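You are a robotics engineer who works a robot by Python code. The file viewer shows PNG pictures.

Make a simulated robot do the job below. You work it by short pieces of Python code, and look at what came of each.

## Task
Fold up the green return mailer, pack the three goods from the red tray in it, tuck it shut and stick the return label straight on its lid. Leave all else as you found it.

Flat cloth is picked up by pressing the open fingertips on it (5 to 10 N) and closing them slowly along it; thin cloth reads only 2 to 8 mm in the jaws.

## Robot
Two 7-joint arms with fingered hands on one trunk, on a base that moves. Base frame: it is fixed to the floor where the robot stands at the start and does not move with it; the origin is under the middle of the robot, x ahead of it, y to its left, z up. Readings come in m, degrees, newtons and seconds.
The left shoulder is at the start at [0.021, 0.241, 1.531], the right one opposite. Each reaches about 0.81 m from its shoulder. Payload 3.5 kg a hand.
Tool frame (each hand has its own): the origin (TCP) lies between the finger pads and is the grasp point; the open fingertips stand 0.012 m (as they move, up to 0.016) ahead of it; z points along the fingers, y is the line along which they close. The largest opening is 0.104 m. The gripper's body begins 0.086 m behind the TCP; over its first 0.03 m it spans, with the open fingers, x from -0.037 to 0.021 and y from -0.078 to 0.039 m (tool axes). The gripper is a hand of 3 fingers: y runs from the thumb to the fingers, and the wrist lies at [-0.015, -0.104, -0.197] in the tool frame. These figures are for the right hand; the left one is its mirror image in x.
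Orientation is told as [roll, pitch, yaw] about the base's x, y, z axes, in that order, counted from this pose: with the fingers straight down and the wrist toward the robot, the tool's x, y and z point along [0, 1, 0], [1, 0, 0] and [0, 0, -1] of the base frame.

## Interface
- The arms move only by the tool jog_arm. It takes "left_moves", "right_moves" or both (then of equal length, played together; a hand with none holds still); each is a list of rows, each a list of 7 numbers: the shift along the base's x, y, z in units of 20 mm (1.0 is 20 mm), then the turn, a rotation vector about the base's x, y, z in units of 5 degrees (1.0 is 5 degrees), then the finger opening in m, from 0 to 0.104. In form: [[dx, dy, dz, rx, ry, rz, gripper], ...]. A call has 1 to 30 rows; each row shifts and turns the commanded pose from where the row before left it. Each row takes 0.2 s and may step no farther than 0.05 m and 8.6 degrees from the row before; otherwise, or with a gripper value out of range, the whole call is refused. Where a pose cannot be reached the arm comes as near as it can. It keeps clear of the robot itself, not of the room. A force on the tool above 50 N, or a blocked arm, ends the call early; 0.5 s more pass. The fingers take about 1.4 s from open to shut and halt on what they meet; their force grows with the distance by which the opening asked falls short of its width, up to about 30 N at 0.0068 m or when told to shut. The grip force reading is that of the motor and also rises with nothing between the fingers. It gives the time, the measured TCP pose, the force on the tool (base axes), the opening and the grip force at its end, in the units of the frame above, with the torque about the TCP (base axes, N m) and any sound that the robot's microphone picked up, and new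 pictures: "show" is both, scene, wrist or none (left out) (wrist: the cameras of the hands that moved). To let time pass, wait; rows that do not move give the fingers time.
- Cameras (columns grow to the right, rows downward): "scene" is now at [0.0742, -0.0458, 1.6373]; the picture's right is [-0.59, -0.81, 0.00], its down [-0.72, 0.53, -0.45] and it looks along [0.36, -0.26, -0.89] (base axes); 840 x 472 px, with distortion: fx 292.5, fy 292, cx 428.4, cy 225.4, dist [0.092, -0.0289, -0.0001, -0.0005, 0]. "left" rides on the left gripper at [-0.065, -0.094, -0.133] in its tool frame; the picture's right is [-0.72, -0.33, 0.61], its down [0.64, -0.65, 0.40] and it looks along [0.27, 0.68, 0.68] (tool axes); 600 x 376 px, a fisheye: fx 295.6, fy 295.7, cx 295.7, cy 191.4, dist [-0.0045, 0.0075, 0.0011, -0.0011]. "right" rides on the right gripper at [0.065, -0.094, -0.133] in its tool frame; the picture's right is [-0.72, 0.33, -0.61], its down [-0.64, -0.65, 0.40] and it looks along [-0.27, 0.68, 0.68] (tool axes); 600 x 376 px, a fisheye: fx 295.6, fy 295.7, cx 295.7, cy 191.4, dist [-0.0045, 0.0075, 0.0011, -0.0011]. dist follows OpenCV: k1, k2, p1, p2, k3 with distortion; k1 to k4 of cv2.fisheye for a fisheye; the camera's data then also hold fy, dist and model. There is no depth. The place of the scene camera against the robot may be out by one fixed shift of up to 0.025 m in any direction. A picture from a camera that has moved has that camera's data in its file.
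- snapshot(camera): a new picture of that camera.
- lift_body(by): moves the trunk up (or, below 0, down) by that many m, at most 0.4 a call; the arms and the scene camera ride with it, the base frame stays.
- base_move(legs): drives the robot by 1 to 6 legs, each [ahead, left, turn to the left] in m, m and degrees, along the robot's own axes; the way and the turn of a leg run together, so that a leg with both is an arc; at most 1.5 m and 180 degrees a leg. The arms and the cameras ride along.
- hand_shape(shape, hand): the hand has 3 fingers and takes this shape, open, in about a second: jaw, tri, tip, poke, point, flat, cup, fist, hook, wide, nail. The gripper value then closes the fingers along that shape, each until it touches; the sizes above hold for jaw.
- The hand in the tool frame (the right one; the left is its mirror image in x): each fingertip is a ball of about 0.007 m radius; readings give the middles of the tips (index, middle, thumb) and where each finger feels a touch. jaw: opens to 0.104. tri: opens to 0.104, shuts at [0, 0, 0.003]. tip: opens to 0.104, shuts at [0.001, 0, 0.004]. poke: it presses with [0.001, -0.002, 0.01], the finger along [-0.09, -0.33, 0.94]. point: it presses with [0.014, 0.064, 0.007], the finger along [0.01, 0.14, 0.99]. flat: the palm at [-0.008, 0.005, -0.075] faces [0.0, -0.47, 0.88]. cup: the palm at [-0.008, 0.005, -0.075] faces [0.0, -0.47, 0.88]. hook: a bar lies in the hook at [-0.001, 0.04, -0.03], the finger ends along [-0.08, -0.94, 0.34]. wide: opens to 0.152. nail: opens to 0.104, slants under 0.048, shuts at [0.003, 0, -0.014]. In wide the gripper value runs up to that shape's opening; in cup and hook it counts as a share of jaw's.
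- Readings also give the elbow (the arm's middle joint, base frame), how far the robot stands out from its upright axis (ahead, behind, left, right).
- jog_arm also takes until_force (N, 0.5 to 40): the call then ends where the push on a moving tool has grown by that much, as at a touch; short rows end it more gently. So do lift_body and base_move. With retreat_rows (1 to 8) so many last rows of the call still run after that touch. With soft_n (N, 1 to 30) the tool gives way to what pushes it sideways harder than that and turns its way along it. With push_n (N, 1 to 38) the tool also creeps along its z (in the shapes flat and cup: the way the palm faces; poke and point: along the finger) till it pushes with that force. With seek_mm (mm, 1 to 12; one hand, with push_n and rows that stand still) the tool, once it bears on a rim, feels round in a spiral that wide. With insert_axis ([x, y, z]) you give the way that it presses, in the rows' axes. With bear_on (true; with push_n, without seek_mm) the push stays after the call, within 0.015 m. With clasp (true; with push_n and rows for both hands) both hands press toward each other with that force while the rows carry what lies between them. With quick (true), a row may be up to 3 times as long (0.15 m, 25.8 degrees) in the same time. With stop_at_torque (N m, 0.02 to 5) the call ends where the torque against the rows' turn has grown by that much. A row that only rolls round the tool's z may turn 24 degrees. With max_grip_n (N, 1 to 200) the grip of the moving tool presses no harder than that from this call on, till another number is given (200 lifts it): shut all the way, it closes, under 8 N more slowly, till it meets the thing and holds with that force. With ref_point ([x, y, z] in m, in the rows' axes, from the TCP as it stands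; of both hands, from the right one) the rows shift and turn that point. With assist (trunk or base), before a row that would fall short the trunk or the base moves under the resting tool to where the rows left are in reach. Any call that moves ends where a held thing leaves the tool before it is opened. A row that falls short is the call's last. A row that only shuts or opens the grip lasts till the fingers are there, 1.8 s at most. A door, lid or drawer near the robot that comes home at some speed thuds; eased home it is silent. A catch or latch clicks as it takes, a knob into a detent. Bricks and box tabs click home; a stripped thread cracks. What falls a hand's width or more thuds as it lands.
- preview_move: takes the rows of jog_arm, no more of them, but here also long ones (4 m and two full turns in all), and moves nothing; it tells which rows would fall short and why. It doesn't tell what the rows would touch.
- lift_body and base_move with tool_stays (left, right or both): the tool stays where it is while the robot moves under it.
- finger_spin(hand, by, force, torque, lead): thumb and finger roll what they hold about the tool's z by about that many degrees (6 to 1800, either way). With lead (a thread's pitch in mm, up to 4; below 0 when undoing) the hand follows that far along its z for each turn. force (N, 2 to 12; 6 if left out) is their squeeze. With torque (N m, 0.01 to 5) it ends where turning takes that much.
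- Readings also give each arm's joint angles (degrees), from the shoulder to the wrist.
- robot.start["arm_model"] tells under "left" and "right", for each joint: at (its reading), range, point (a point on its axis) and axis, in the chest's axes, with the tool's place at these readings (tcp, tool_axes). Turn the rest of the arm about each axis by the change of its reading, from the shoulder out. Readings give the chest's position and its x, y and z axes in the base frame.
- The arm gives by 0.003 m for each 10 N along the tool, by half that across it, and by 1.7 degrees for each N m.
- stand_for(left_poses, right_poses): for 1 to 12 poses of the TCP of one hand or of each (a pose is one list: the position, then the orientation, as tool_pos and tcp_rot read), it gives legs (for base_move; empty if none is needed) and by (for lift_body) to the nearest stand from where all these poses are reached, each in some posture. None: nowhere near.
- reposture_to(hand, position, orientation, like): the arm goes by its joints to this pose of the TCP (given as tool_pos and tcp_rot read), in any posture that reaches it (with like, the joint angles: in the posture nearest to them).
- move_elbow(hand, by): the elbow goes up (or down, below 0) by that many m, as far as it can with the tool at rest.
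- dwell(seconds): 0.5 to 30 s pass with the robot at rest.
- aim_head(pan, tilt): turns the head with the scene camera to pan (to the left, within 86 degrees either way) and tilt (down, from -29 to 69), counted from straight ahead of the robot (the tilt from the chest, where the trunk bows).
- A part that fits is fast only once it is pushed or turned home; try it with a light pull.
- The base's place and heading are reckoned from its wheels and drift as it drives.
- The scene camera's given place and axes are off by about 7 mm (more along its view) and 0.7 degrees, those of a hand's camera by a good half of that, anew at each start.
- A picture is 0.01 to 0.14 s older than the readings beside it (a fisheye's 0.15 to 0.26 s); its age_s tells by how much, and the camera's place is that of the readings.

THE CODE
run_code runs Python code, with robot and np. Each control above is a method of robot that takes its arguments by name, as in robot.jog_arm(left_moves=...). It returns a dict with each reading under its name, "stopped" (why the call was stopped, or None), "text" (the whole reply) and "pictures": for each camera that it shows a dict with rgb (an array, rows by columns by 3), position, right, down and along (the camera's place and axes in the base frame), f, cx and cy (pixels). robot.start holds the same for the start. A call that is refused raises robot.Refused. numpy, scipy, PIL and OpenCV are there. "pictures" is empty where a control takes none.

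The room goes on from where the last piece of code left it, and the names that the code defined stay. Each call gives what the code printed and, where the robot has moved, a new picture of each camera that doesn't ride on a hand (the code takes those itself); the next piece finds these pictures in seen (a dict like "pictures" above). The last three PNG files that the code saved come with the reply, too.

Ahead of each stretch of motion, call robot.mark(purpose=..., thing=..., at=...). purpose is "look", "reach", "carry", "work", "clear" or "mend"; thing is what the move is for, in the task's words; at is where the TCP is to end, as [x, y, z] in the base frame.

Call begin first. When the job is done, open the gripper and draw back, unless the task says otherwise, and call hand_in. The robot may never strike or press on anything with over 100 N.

Request:
begin()

```text
The code runs in /workdir/runs/start0.
clock: 0.0
left_tool_pos: [0.2831, -0.0133, 1.065]
left_tcp_rot: [0.1, 0.0, 0.0]
left_contact_force: [0.5, 0.2, -0.1]
left_torque: [-0.01, -0.04, 0.0]
left_gripper_width: 0.1034
left_gripper_force: 0.1
left_shape: jaw
left_fingertips: [[-0.0065, 0.0574, 0.0029], [0.0101, 0.0588, 0.0038], [-0.0006, -0.0586, 0.0013]]
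left_joint angles: [4.7, 7.2, -63.4, 106.8, -25.7, -85.4, 62.7]
left_elbow: [0.0553, 0.2538, 1.2299]
right_tool_pos: [0.2794, -0.357, 1.0118]
right_tcp_rot: [0.1, 0.0, 0.1]
right_contact_force: [0.0, -0.7, -0.7]
right_torque: [-0.02, -0.02, 0.0]
right_gripper_width: 0.1034
right_gripper_force: 0.1
right_shape: jaw
right_fingertips: [[0.0057, 0.0582, 0.0027], [-0.0115, 0.0587, 0.0039], [0.0004, -0.0594, 0.002]]
right_joint angles: [-31.3, 31.6, 1.8, 110.0, 19.9, -40.4, 13.7]
right_elbow: [-0.0887, -0.4, 1.297]
trunk travel left (down, up): [-0.625, 0.129]
robot x, y, heading: [-0.0003, 0.0021, -0.0]
stands out: [0.359, 0.24, 0.319, 0.466]
chest position: [0.0009, -0.0001, 1.5323]
chest axes: [[1.0, 0.0, -0.0036], [0.0, 1.0, 0.0], [0.0036, 0.0, 1.0]]
head pan, tilt: [-36.2, 63.4]
at 0 s; pictures: scene
```

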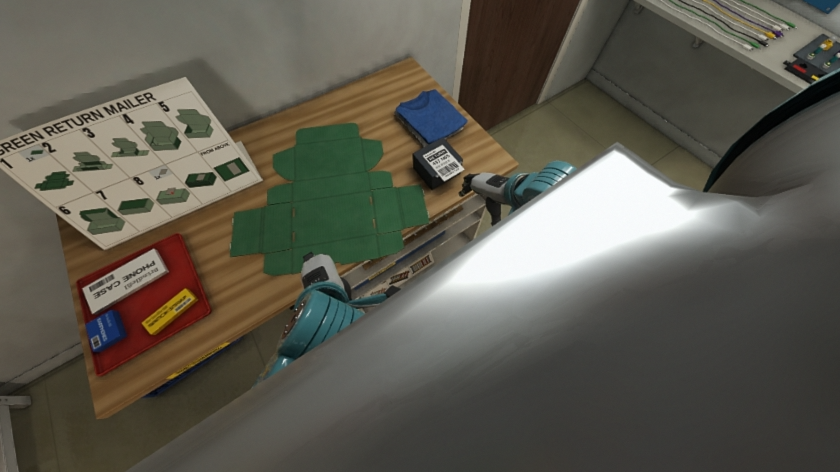

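```python
from PIL import Image
import cv2, json
print(robot.start.keys())
print(robot.start['arm_model'])
S=robot.start['pictures']['scene']
print({k:v for k,v in S.items() if k!='rgb'})
im=Image.fromarray(S['rgb'])
im.crop((0,40,560,440)).resize((1680,1200),Image.LANCZOS).save('a.png')
L=robot.snapshot(camera='left'); R=robot.snapshot(camera='right')
print(L.keys()); print(L['text'])
print({k:v for k,v in L['pictures']['left'].items() if k!='rgb'})
Image.fromarray(L['pictures']['left']['rgb']).resize((1200,752),Image.LANCZOS).save('l.png')
Image.fromarray(R['pictures']['right']['rgb']).resize((1200,752),Image.LANCZOS).save('r.png')
```

```text
dict_keys(['stopped', 'text', 'clock', 'left_tool_pos', 'left_tcp_rot', 'left_contact_force', 'left_torque', 'left_gripper_width', 'left_gripper_force', 'left_shape', 'left_fingertips', 'left_joint angles', 'left_elbow', 'right_tool_pos', 'right_tcp_rot', 'right_contact_force', 'right_torque', 'right_gripper_width', 'right_gripper_force', 'right_shape', 'right_fingertips', 'right_joint angles', 'right_elbow', 'trunk travel left (down, up)', 'robot x, y, heading', 'stands out', 'chest position', 'chest axes', 'head pan, tilt', 'pictures', 'arm_model'])
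{'left': {'at': [4.71, 7.2, -63.39, 106.76, -25.74, -85.42, 62.66], 'range': [[-66.0, 170.0], [-23.0, 147.0], [-147.0, 147.0], [2.0, 144.0], [-164.0, 164.0], [-115.0, 115.0], [-172.0, 172.0]], 'point': [[0.02, 0.1735, 0.0], [0.02, 0.2405, 0.0], [0.0274, 0.2519, -0.0895], [0.0577, 0.2529, -0.3004], [0.1004, 0.1701, -0.3092], [0.1786, 0.0024, -0.2688], [0.2119, 0.0024, -0.3126]], 'axis': [[0.0, -1.0, 0.0], [0.9966, 0.0, 0.0821], [-0.0814, -0.1254, 0.9888], [-0.8864, -0.4444, -0.1294], [-0.4128, 0.8855, -0.2133], [-0.7075, -0.4593, -0.5371], [-0.6047, 0.0002, 0.7965]], 'slides': [False, False, False, False, False, False, False], 'tcp': [0.2838, -0.0127, -0.4657], 'tool_axes': [[0.0001, 1.0, -0.0001], [1.0, -0.0001, 0.0036], [0.0036, -0.0001, -1.0]]}, 'right': {'at': [-31.3, 31.55, 1.77, 109.96, 19.91, -40.37, 13.67], 'range': [[-66.0, 170.0], [-23.0, 147.0], [-147.0, 147.0], [2.0, 144.0], [-164.0, 164.0], [-115.0, 115.0], [-172.0, 172.0]], 'point': [[0.02, -0.1735, 0.0], [0.02, -0.2405, 0.0], [-0.0201, -0.2879, -0.0659], [-0.0887, -0.3991, -0.2341], [-0.0066, -0.3998, -0.2789], [0.1755, -0.3707, -0.3218], [0.2088, -0.3707, -0.3656]], 'axis': [[0.0, -1.0, 0.0], [-0.8545, 0.0, 0.5195], [-0.4427, -0.5233, -0.7282], [0.2453, -0.8518, 0.4629], [0.9618, 0.1538, -0.2265], [0.1892, -0.9714, 0.1435], [0.6045, 0.0, -0.7966]], 'slides': [False, False, False, False, False, False, False], 'tcp': [0.2806, -0.3556, -0.5187], 'tool_axes': [[-0.0009, 1.0, -0.0007], [1.0, 0.0009, 0.0034], [0.0034, -0.0007, -1.0]]}}
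{'position': array([ 0.0742, -0.0458,  1.6373]), 'right': array([-0.5909, -0.8067,  0.    ]), 'down': array([-0.7216,  0.5286, -0.4471]), 'along': array([ 0.3607, -0.2642, -0.8945]), 'f': 292.5, 'cx': 428.4, 'cy': 225.4, 'fy': 292.0, 'dist': array([ 0.092 , -0.0289, -0.0001, -0.0005,  0.    ]), 'model': 'radial', 'age_s': 0.096}
dict_keys(['stopped', 'text', 'taken', 'pictures'])
taken
{'position': array([ 0.1905, -0.0771,  1.196 ]), 'right': array([-0.3254, -0.7189, -0.6143]), 'down': array([-0.6529,  0.6407, -0.404 ]), 'along': array([ 0.684 ,  0.2696, -0.6779]), 'f': 295.6, 'cx': 295.7, 'cy': 191.4, 'fy': 295.7, 'dist': array([-0.0045,  0.0075,  0.0011, -0.0011]), 'model': 'fisheye', 'age_s': 0.216}
at 0 s; pictures: a.png, l.png, r.png
```

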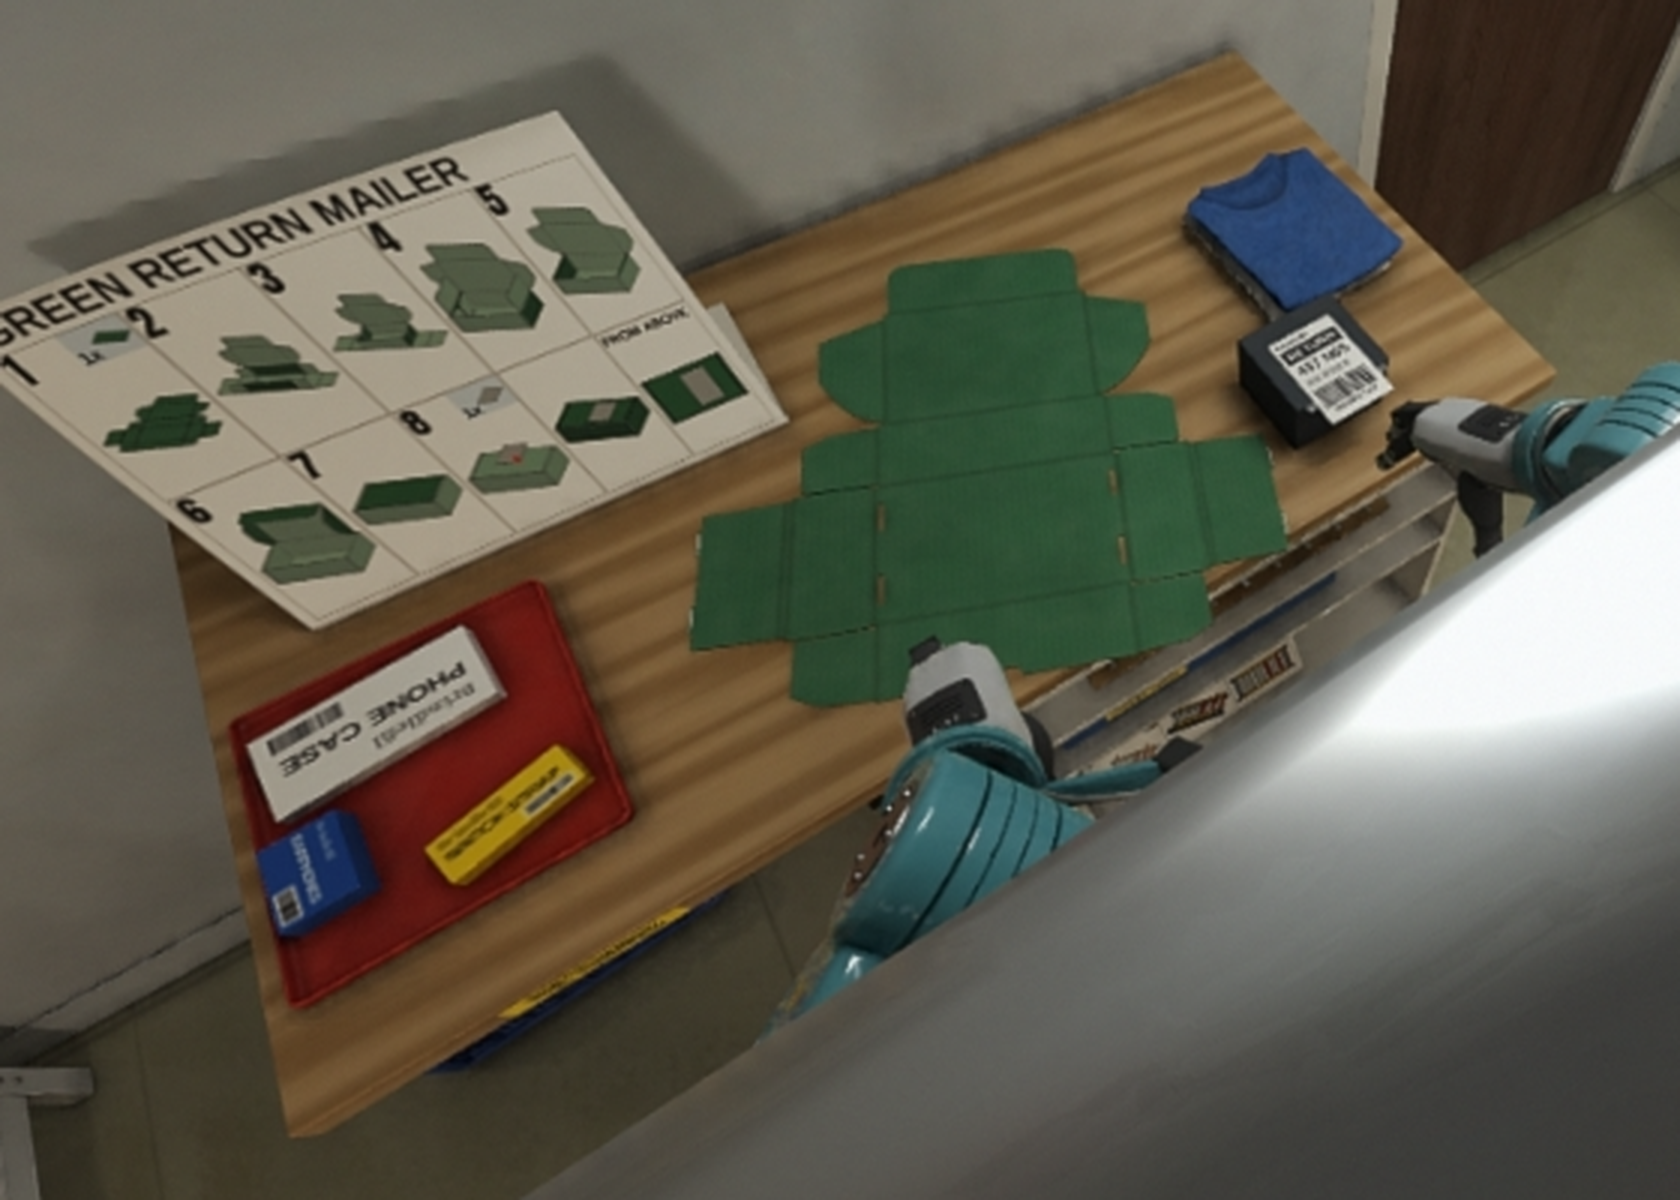

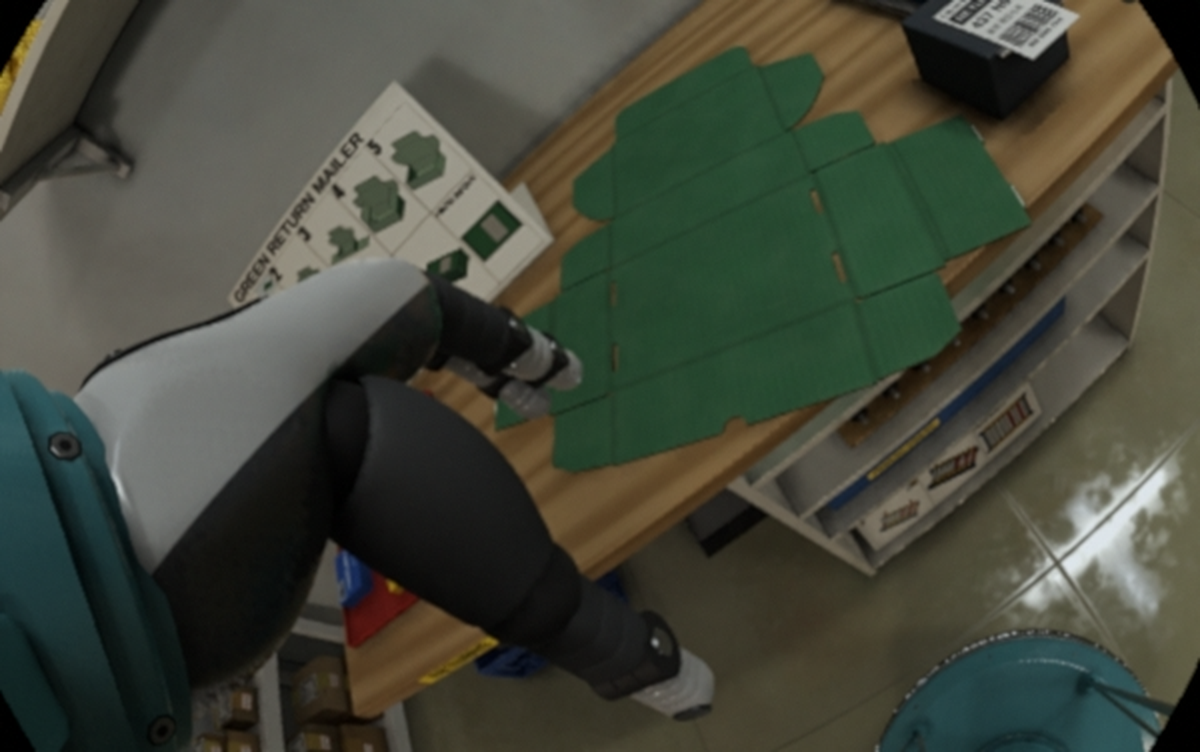

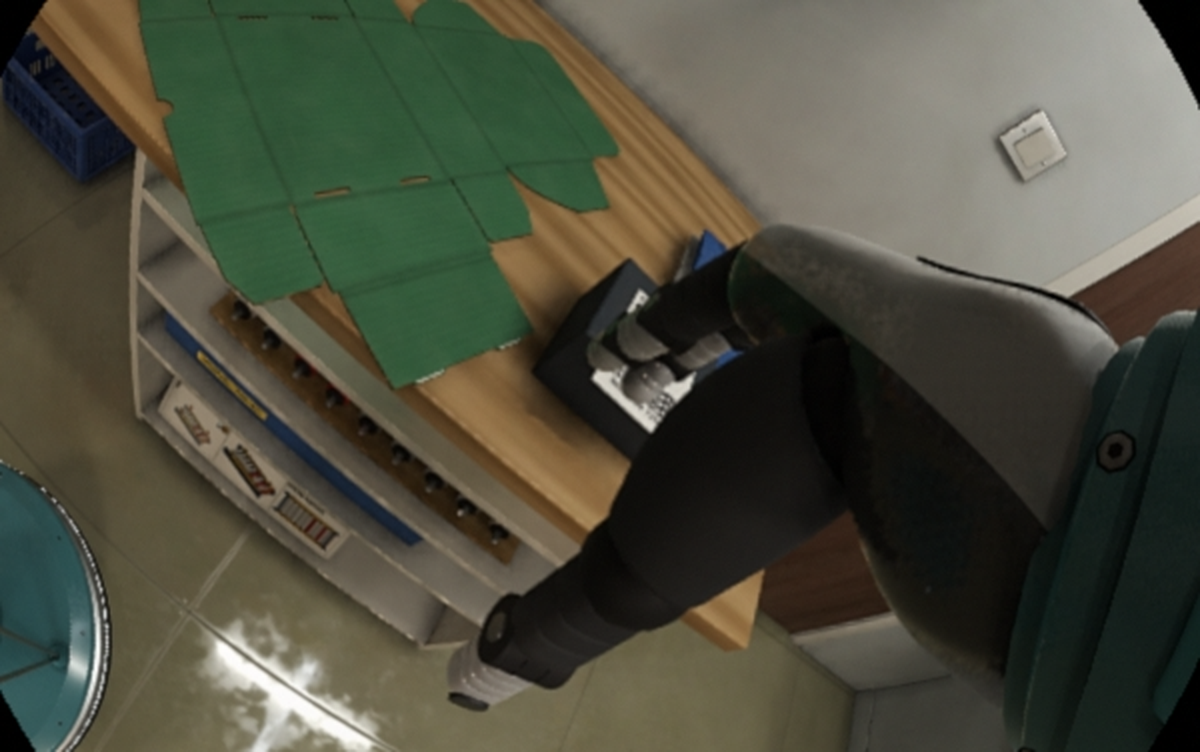

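```python
import numpy as np
from scipy.spatial.transform import Rotation as Rot
from scipy.optimize import least_squares
np.set_printoptions(precision=4,suppress=True)
def KD(c):
    K=np.array([[c['f'],0,c['cx']],[0,c.get('fy',c['f']),c['cy']],[0,0,1.]])
    return K,np.array(c['dist'],float)
def camR(c):
    M=np.array([c['right'],c['down'],c['along']],float)
    U,_,Vt=np.linalg.svd(M); return U@Vt
def ray(c,u,v):
    K,D=KD(c); p=np.array([[[u,v]]],float)
    if c['model']=='fisheye':
        xd=(u-K[0,2])/K[0,0]; yd=(v-K[1,2])/K[1,1]; rd=np.hypot(xd,yd); th=rd
        for _ in range(20): th=rd/(1+D[0]*th**2+D[1]*th**4+D[2]*th**6+D[3]*th**8)
        d=np.array([np.sin(th)*xd/max(rd,1e-9),np.sin(th)*yd/max(rd,1e-9),np.cos(th)])
    else:
        q=cv2.undistortPointsIter(p,K,D,None,None,(3,100,1e-10))[0,0]; d=np.array([q[0],q[1],1.])
    d=camR(c).T@d; return d/np.linalg.norm(d)
def proj(c,P):
    P=np.atleast_2d(np.array(P,float)); K,D=KD(c)
    X=(P-np.array(c['position']))@camR(c).T
    if c['model']=='fisheye':
        r=np.hypot(X[:,0],X[:,1]); th=np.arctan2(r,X[:,2]); td=th*(1+D[0]*th**2+D[1]*th**4+D[2]*th**6+D[3]*th**8)
        s=td/np.maximum(r,1e-9); x=X[:,0]*s; y=X[:,1]*s
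    else:
        a=X[:,0]/X[:,2]; b=X[:,1]/X[:,2]; r2=a*a+b*b; k=1+D[0]*r2+D[1]*r2*r2+D[4]*r2**3
        x=a*k+2*D[2]*a*b+D[3]*(r2+2*a*a); y=b*k+D[2]*(r2+2*b*b)+2*D[3]*a*b
    return np.stack([K[0,0]*x+K[0,2],K[1,1]*y+K[1,2]],1)
def onz(c,u,v,z):
    d=ray(c,u,v); p=np.array(c['position']); return p+d*(z-p[2])/d[2]
def tri(obs):
    A=np.zeros((3,3)); b=np.zeros(3)
    for c,u,v in obs:
        d=ray(c,u,v); M=np.eye(3)-np.outer(d,d); A+=M; b+=M@np.array(c['position'])
    P=np.linalg.solve(A,b)
    return P,[np.round(proj(c,P)[0]-[u,v],1).tolist() for c,u,v in obs]
def ortho(c,z,x0,x1,y0,y1,res=0.001):
    xs=np.arange(x1,x0,-res); ys=np.arange(y1,y0,-res)
    Y,X=np.meshgrid(ys,xs); P=np.stack([X.ravel(),Y.ravel(),np.full(X.size,z)],1)
    uv=proj(c,P).reshape(X.shape+(2,)).astype(np.float32)
    return cv2.remap(c['rgb'],uv[...,0],uv[...,1],cv2.INTER_CUBIC)
def zoom(c,box,s,name,grid=True,gain=1.0):
    x0,y0,x1,y1=box
    a=cv2.resize(c['rgb'][y0:y1,x0:x1],None,fx=s,fy=s,interpolation=cv2.INTER_CUBIC)
    a=np.clip(a.astype(float)*gain,0,255).astype(np.uint8)
    if grid:
        st=10 if s>=5 else 20
        for u in range((x0//st+1)*st,x1,st):
            X=int((u-x0+.5)*s); cv2.line(a,(X,0),(X,8),(255,255,0),1); cv2.putText(a,str(u),(X-12,20),0,0.38,(255,255,0),1)
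        for v in range((y0//st+1)*st,y1,st):
            Y=int((v-y0+.5)*s); cv2.line(a,(0,Y),(8,Y),(255,255,0),1); cv2.putText(a,str(v),(10,Y+4),0,0.38,(255,255,0),1)
    Image.fromarray(a).save(name)
S0=S; L0=L['pictures']['left']; R0=R['pictures']['right']
zoom(S0,(0,70,270,255),6,'a.png',False)
# triangulate slots & corners
s=lambda x,y:(S0,x/3-0.33,y/3+40-0.33); l=lambda x,y:(L0,x/2-.25,y/2-.25); r=lambda x,y:(R0,x/2-.25,y/2-.25)
pts={'slotRf':[s(1121,548),l(839,268),r(332,192)],'slotRb':[s(1113,481),l(816,203),r(415,180)],'slotLf':[s(882,589),l(616,358),r(252,17)],'slotLb':[s(881,517),l(615,294),r(325,17)],
'innerRf':[s(1286,549),l(1029,224),r(396,388)],'innerRb':[s(1265,433),l(962,115),r(533,332)]}
for k,o in pts.items(): print(k,tri(o),tri(o[1:]))
```

```text
slotRf (array([ 0.5175, -0.1598,  0.7864]), [[2.6, 3.2], [-5.8, -0.5], [4.7, -0.3]]) (array([ 0.4937, -0.1621,  0.8046]), [[0.1, 0.1], [0.1, -0.1]])
slotRb (array([ 0.5998, -0.1962,  0.7811]), [[1.9, 3.0], [-5.1, -0.6], [4.1, 0.8]]) (array([ 0.5703, -0.1957,  0.8015]), [[-0.1, -0.2], [-0.2, 0.2]])
slotLf (array([0.6244, 0.0637, 0.7813]), [[3.1, 3.3], [-6.1, 0.4], [4.8, 0.9]]) (array([0.5829, 0.0426, 0.8103]), [[0.1, 0.2], [0.2, -0.2]])
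slotLb (array([0.7065, 0.0286, 0.7789]), [[2.8, 3.3], [-6.1, 0.2], [4.4, 1.5]]) (array([0.6558, 0.0095, 0.8098]), [[-0.1, -0.2], [-0.2, 0.1]])
innerRf (array([ 0.415 , -0.3029,  0.7883]), [[1.9, 2.0], [-3.4, -0.5], [3.0, -1.5]]) (array([ 0.4046, -0.3008,  0.7973]), [[0.1, 0.2], [0.2, -0.2]])
innerRb (array([ 0.5537, -0.3698,  0.7822]), [[0.8, 2.8], [-3.7, -0.7], [4.3, 0.8]]) (array([ 0.5296, -0.3588,  0.801 ]), [[0.1, 0.1], [0.1, -0.1]])
at 0 s; pictures: a.png
```

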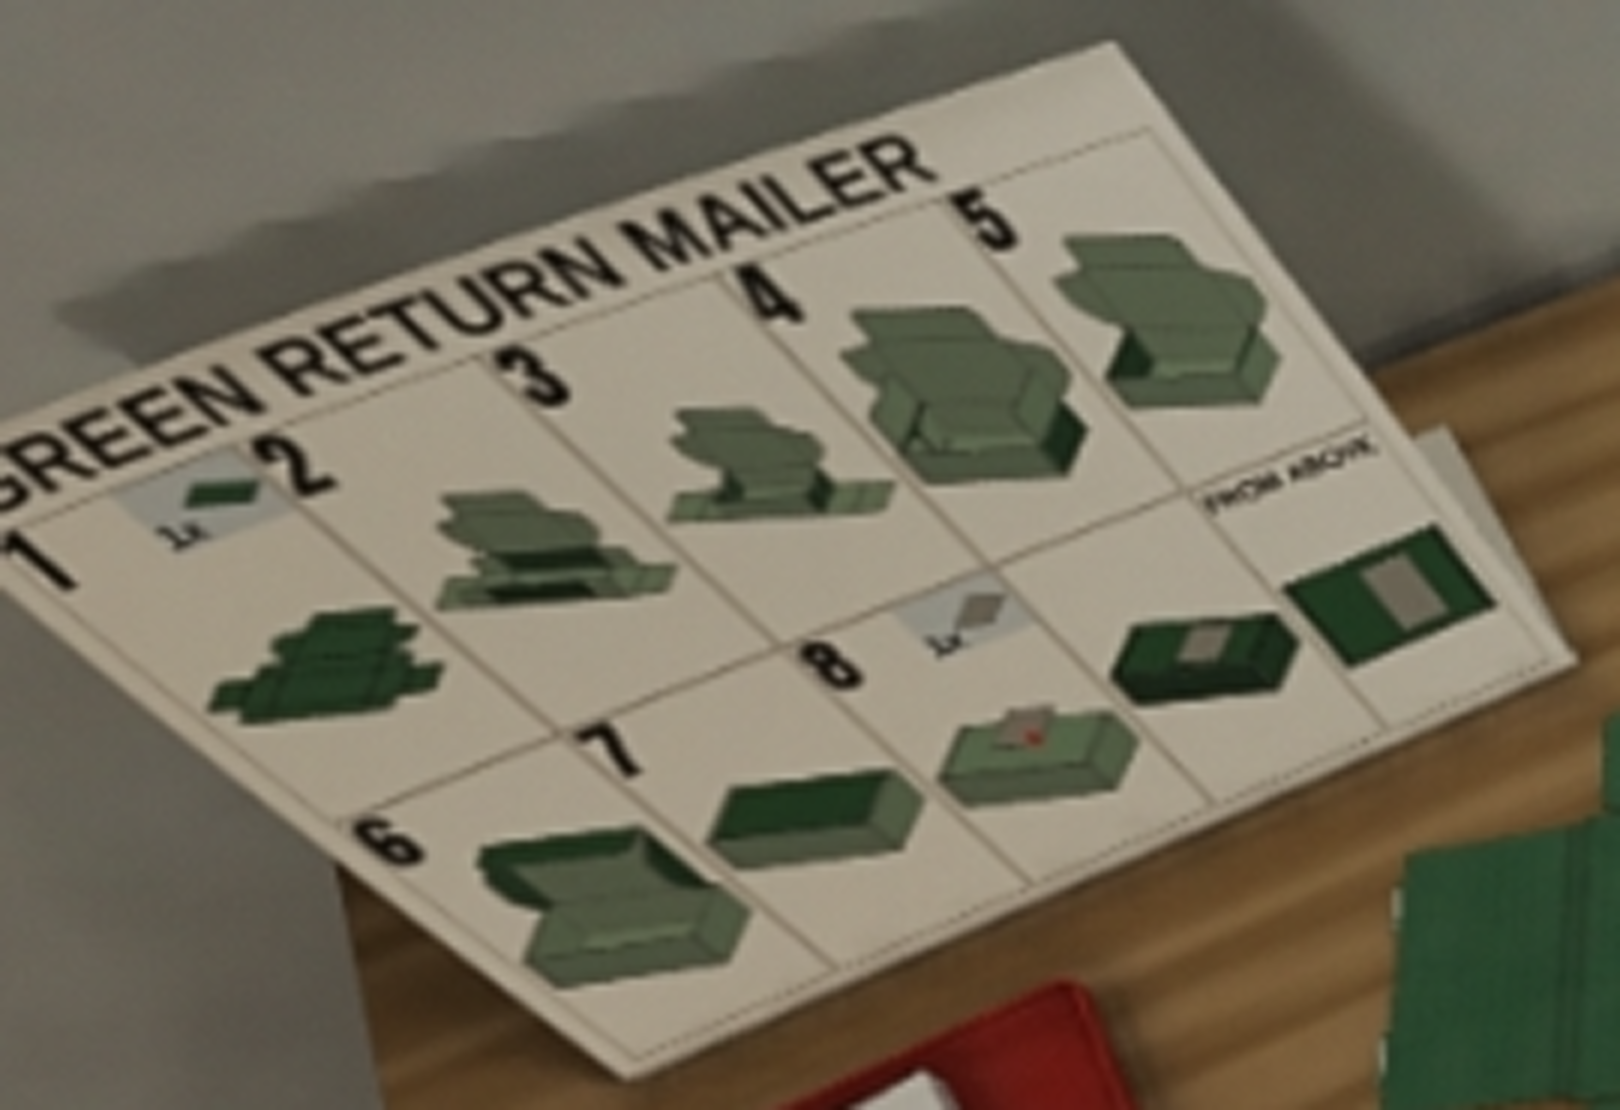

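```python
def gridimg(a,x1,y1,res,step=0.05):
    a=a.copy(); H,W=a.shape[:2]
    for x in np.arange(np.floor(x1/step)*step,x1-H*res,-step):
        r=int((x1-x)/res); cv2.line(a,(0,r),(12,r),(255,255,0),1); cv2.putText(a,'%.2f'%x,(14,r+4),0,0.4,(255,255,0),1)
        for y in np.arange(np.floor(y1/step)*step,y1-W*res,-step):
            cv2.circle(a,(int((y1-y)/res),r),1,(255,255,0),-1)
    for y in np.arange(np.floor(y1/step)*step,y1-W*res,-step):
        c=int((y1-y)/res); cv2.line(a,(c,0),(c,12),(255,255,0),1); cv2.putText(a,'%.2f'%y,(c-18,24),0,0.4,(255,255,0),1)
    return a
def osave(c,z,x0,x1,y0,y1,name,res=0.001,gain=1.4,step=0.05):
    a=np.clip(ortho(c,z,x0,x1,y0,y1,res)*gain,0,255).astype(np.uint8)
    Image.fromarray(gridimg(a,x1,y1,res,step)).save(name)
osave(S0,0.79,0.25,1.15,-0.8,0.8,'a.png')
osave(L0,0.79,0.25,1.15,-0.8,0.8,'l.png')
osave(R0,0.79,0.25,1.15,-0.8,0.8,'r.png')
```

```text
at 0 s; pictures: a.png, l.png, r.png
```

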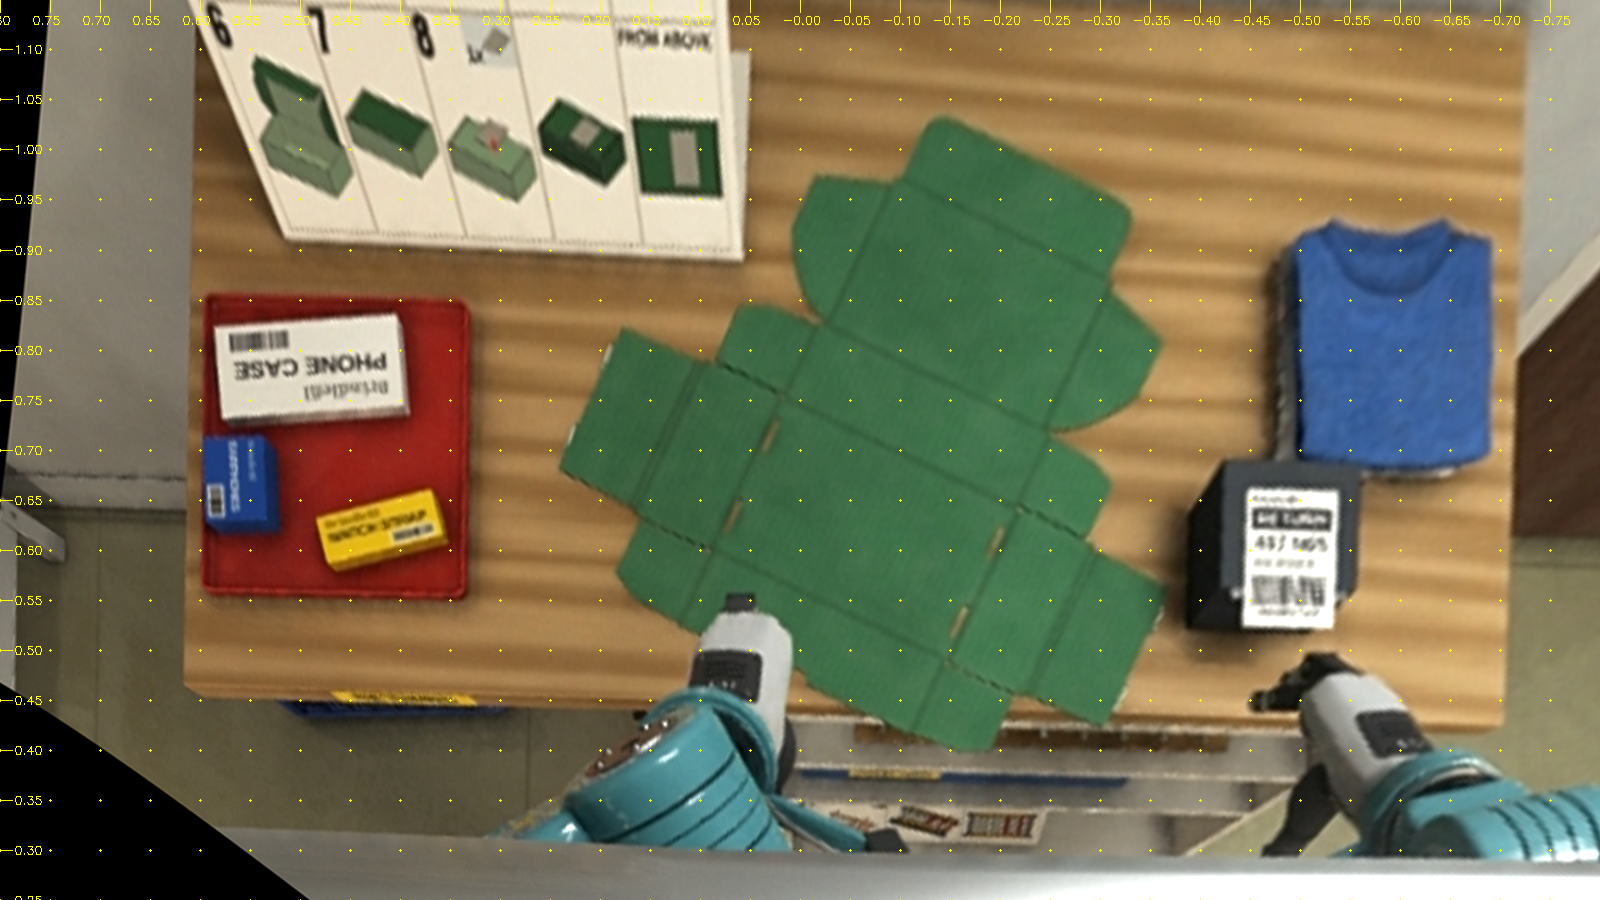

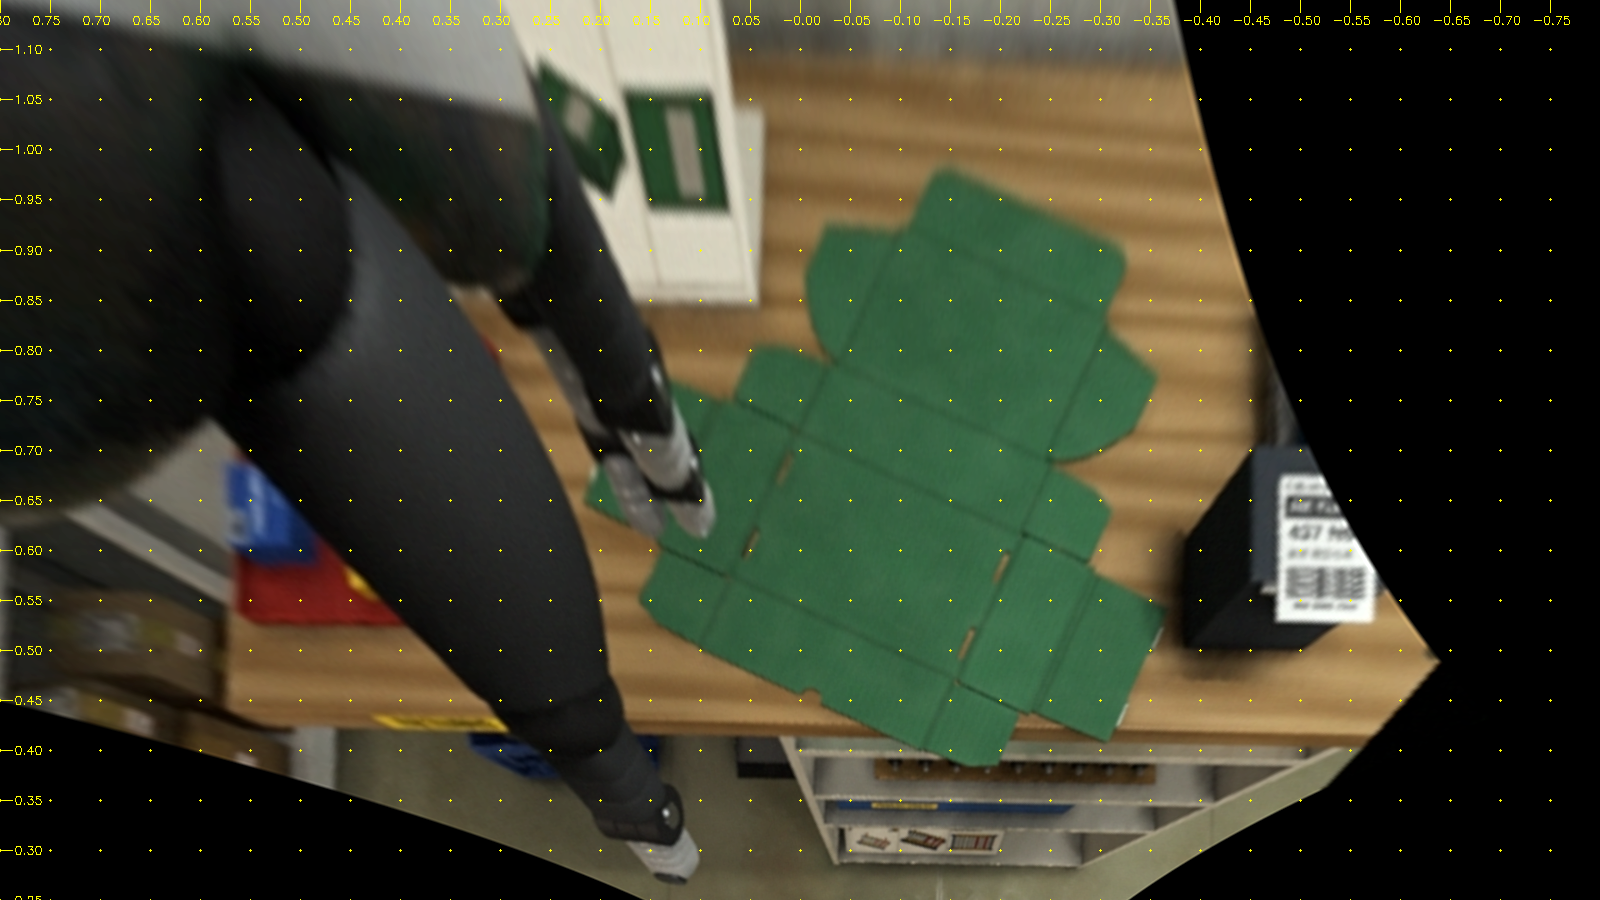

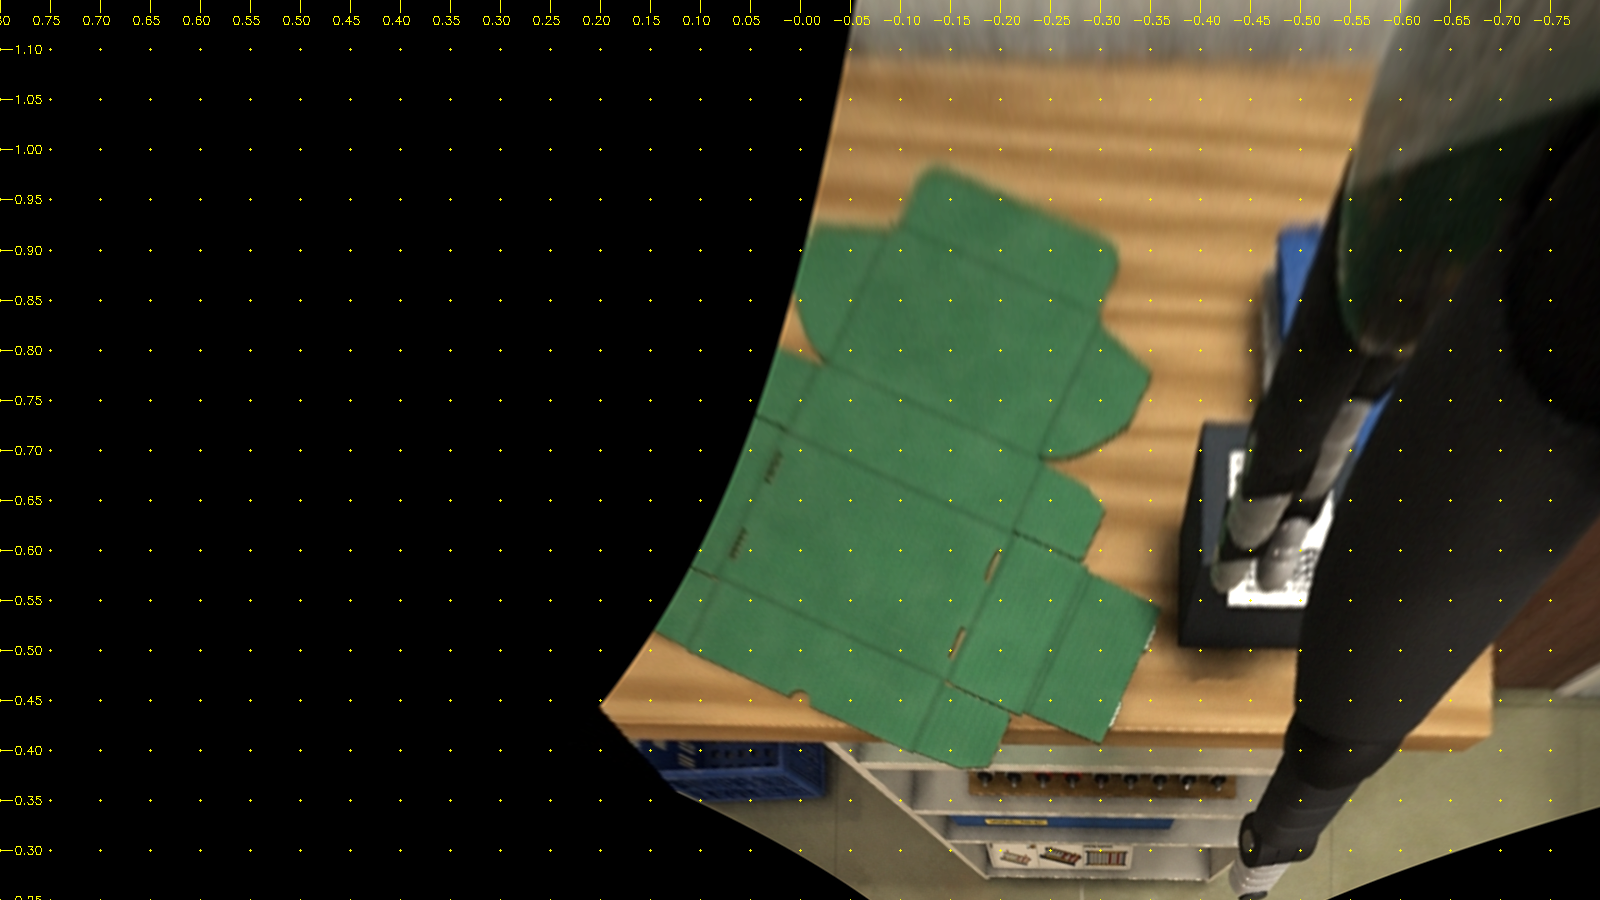

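```python
print('shelf BL',tri([l(872,574),r(135,415)]))
print('shelf BR',tri([l(1130,345),r(420,648)]))
print('shelf TL',tri([l(730,487),r(140,155)]))
for (u,v) in [(878,750),(905,690),(960,645),(1030,628),(1100,645),(1150,700)]: print('base',onz(L0,u/2,v/2,0.0),onz(L0,u/2,v/2,0.15),onz(L0,u/2,v/2,0.3))
osave(S0,0.80,0.35,1.05,-0.42,0.28,'a.png',res=0.0005,gain=1.9)
osave(L0,0.80,0.35,1.05,-0.42,0.28,'l.png',res=0.0005,gain=1.9)
osave(R0,0.80,0.35,1.05,-0.42,0.28,'r.png',res=0.0005,gain=1.7)
print(robot.stand_for(left_poses=[[0.6,-0.02,0.81,0,0,-45]],right_poses=[[0.75,-0.33,0.81,0,0,60],[0.42,-0.12,0.81,0,0,-24]]))
```

```text
shelf BL (array([0.4619, 0.0429, 0.0308]), [[0.6, 0.9], [0.8, -0.9]])
shelf BR (array([ 0.452 , -0.6579,  0.03  ]), [[0.5, 0.7], [0.5, -0.7]])
shelf TL (array([0.4675, 0.0429, 0.6881]), [[-0.3, -0.5], [-0.4, 0.4]])
base [0.161  0.2116 0.    ] [0.1647 0.1754 0.15  ] [0.1684 0.1392 0.3   ]
base [0.2364 0.11   0.    ] [0.2306 0.0865 0.15  ] [0.2249 0.0631 0.3   ]
base [ 0.2477 -0.0221  0.    ] [ 0.2405 -0.029   0.15  ] [ 0.2333 -0.0359  0.3   ]
base [ 0.1898 -0.147   0.    ] [ 0.1899 -0.1383  0.15  ] [ 0.19   -0.1295  0.3   ]
base [ 0.0758 -0.2355  0.    ] [ 0.0902 -0.2157  0.15  ] [ 0.1046 -0.1958  0.3   ]
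base [-0.0728 -0.2577  0.    ] [-0.0398 -0.2351  0.15  ] [-0.0068 -0.2124  0.3   ]
{'stopped': None, 'text': 'legs: [[0.075, -0.225, 0.0], [0.0, 0.0, 15.0]]\nby: -0.5', 'legs': [[0.075, -0.225, 0.0], [0.0, 0.0, 15.0]], 'by': -0.5, 'pictures': {}}
at 0 s; pictures: scene, a.png, l.png, r.png
```

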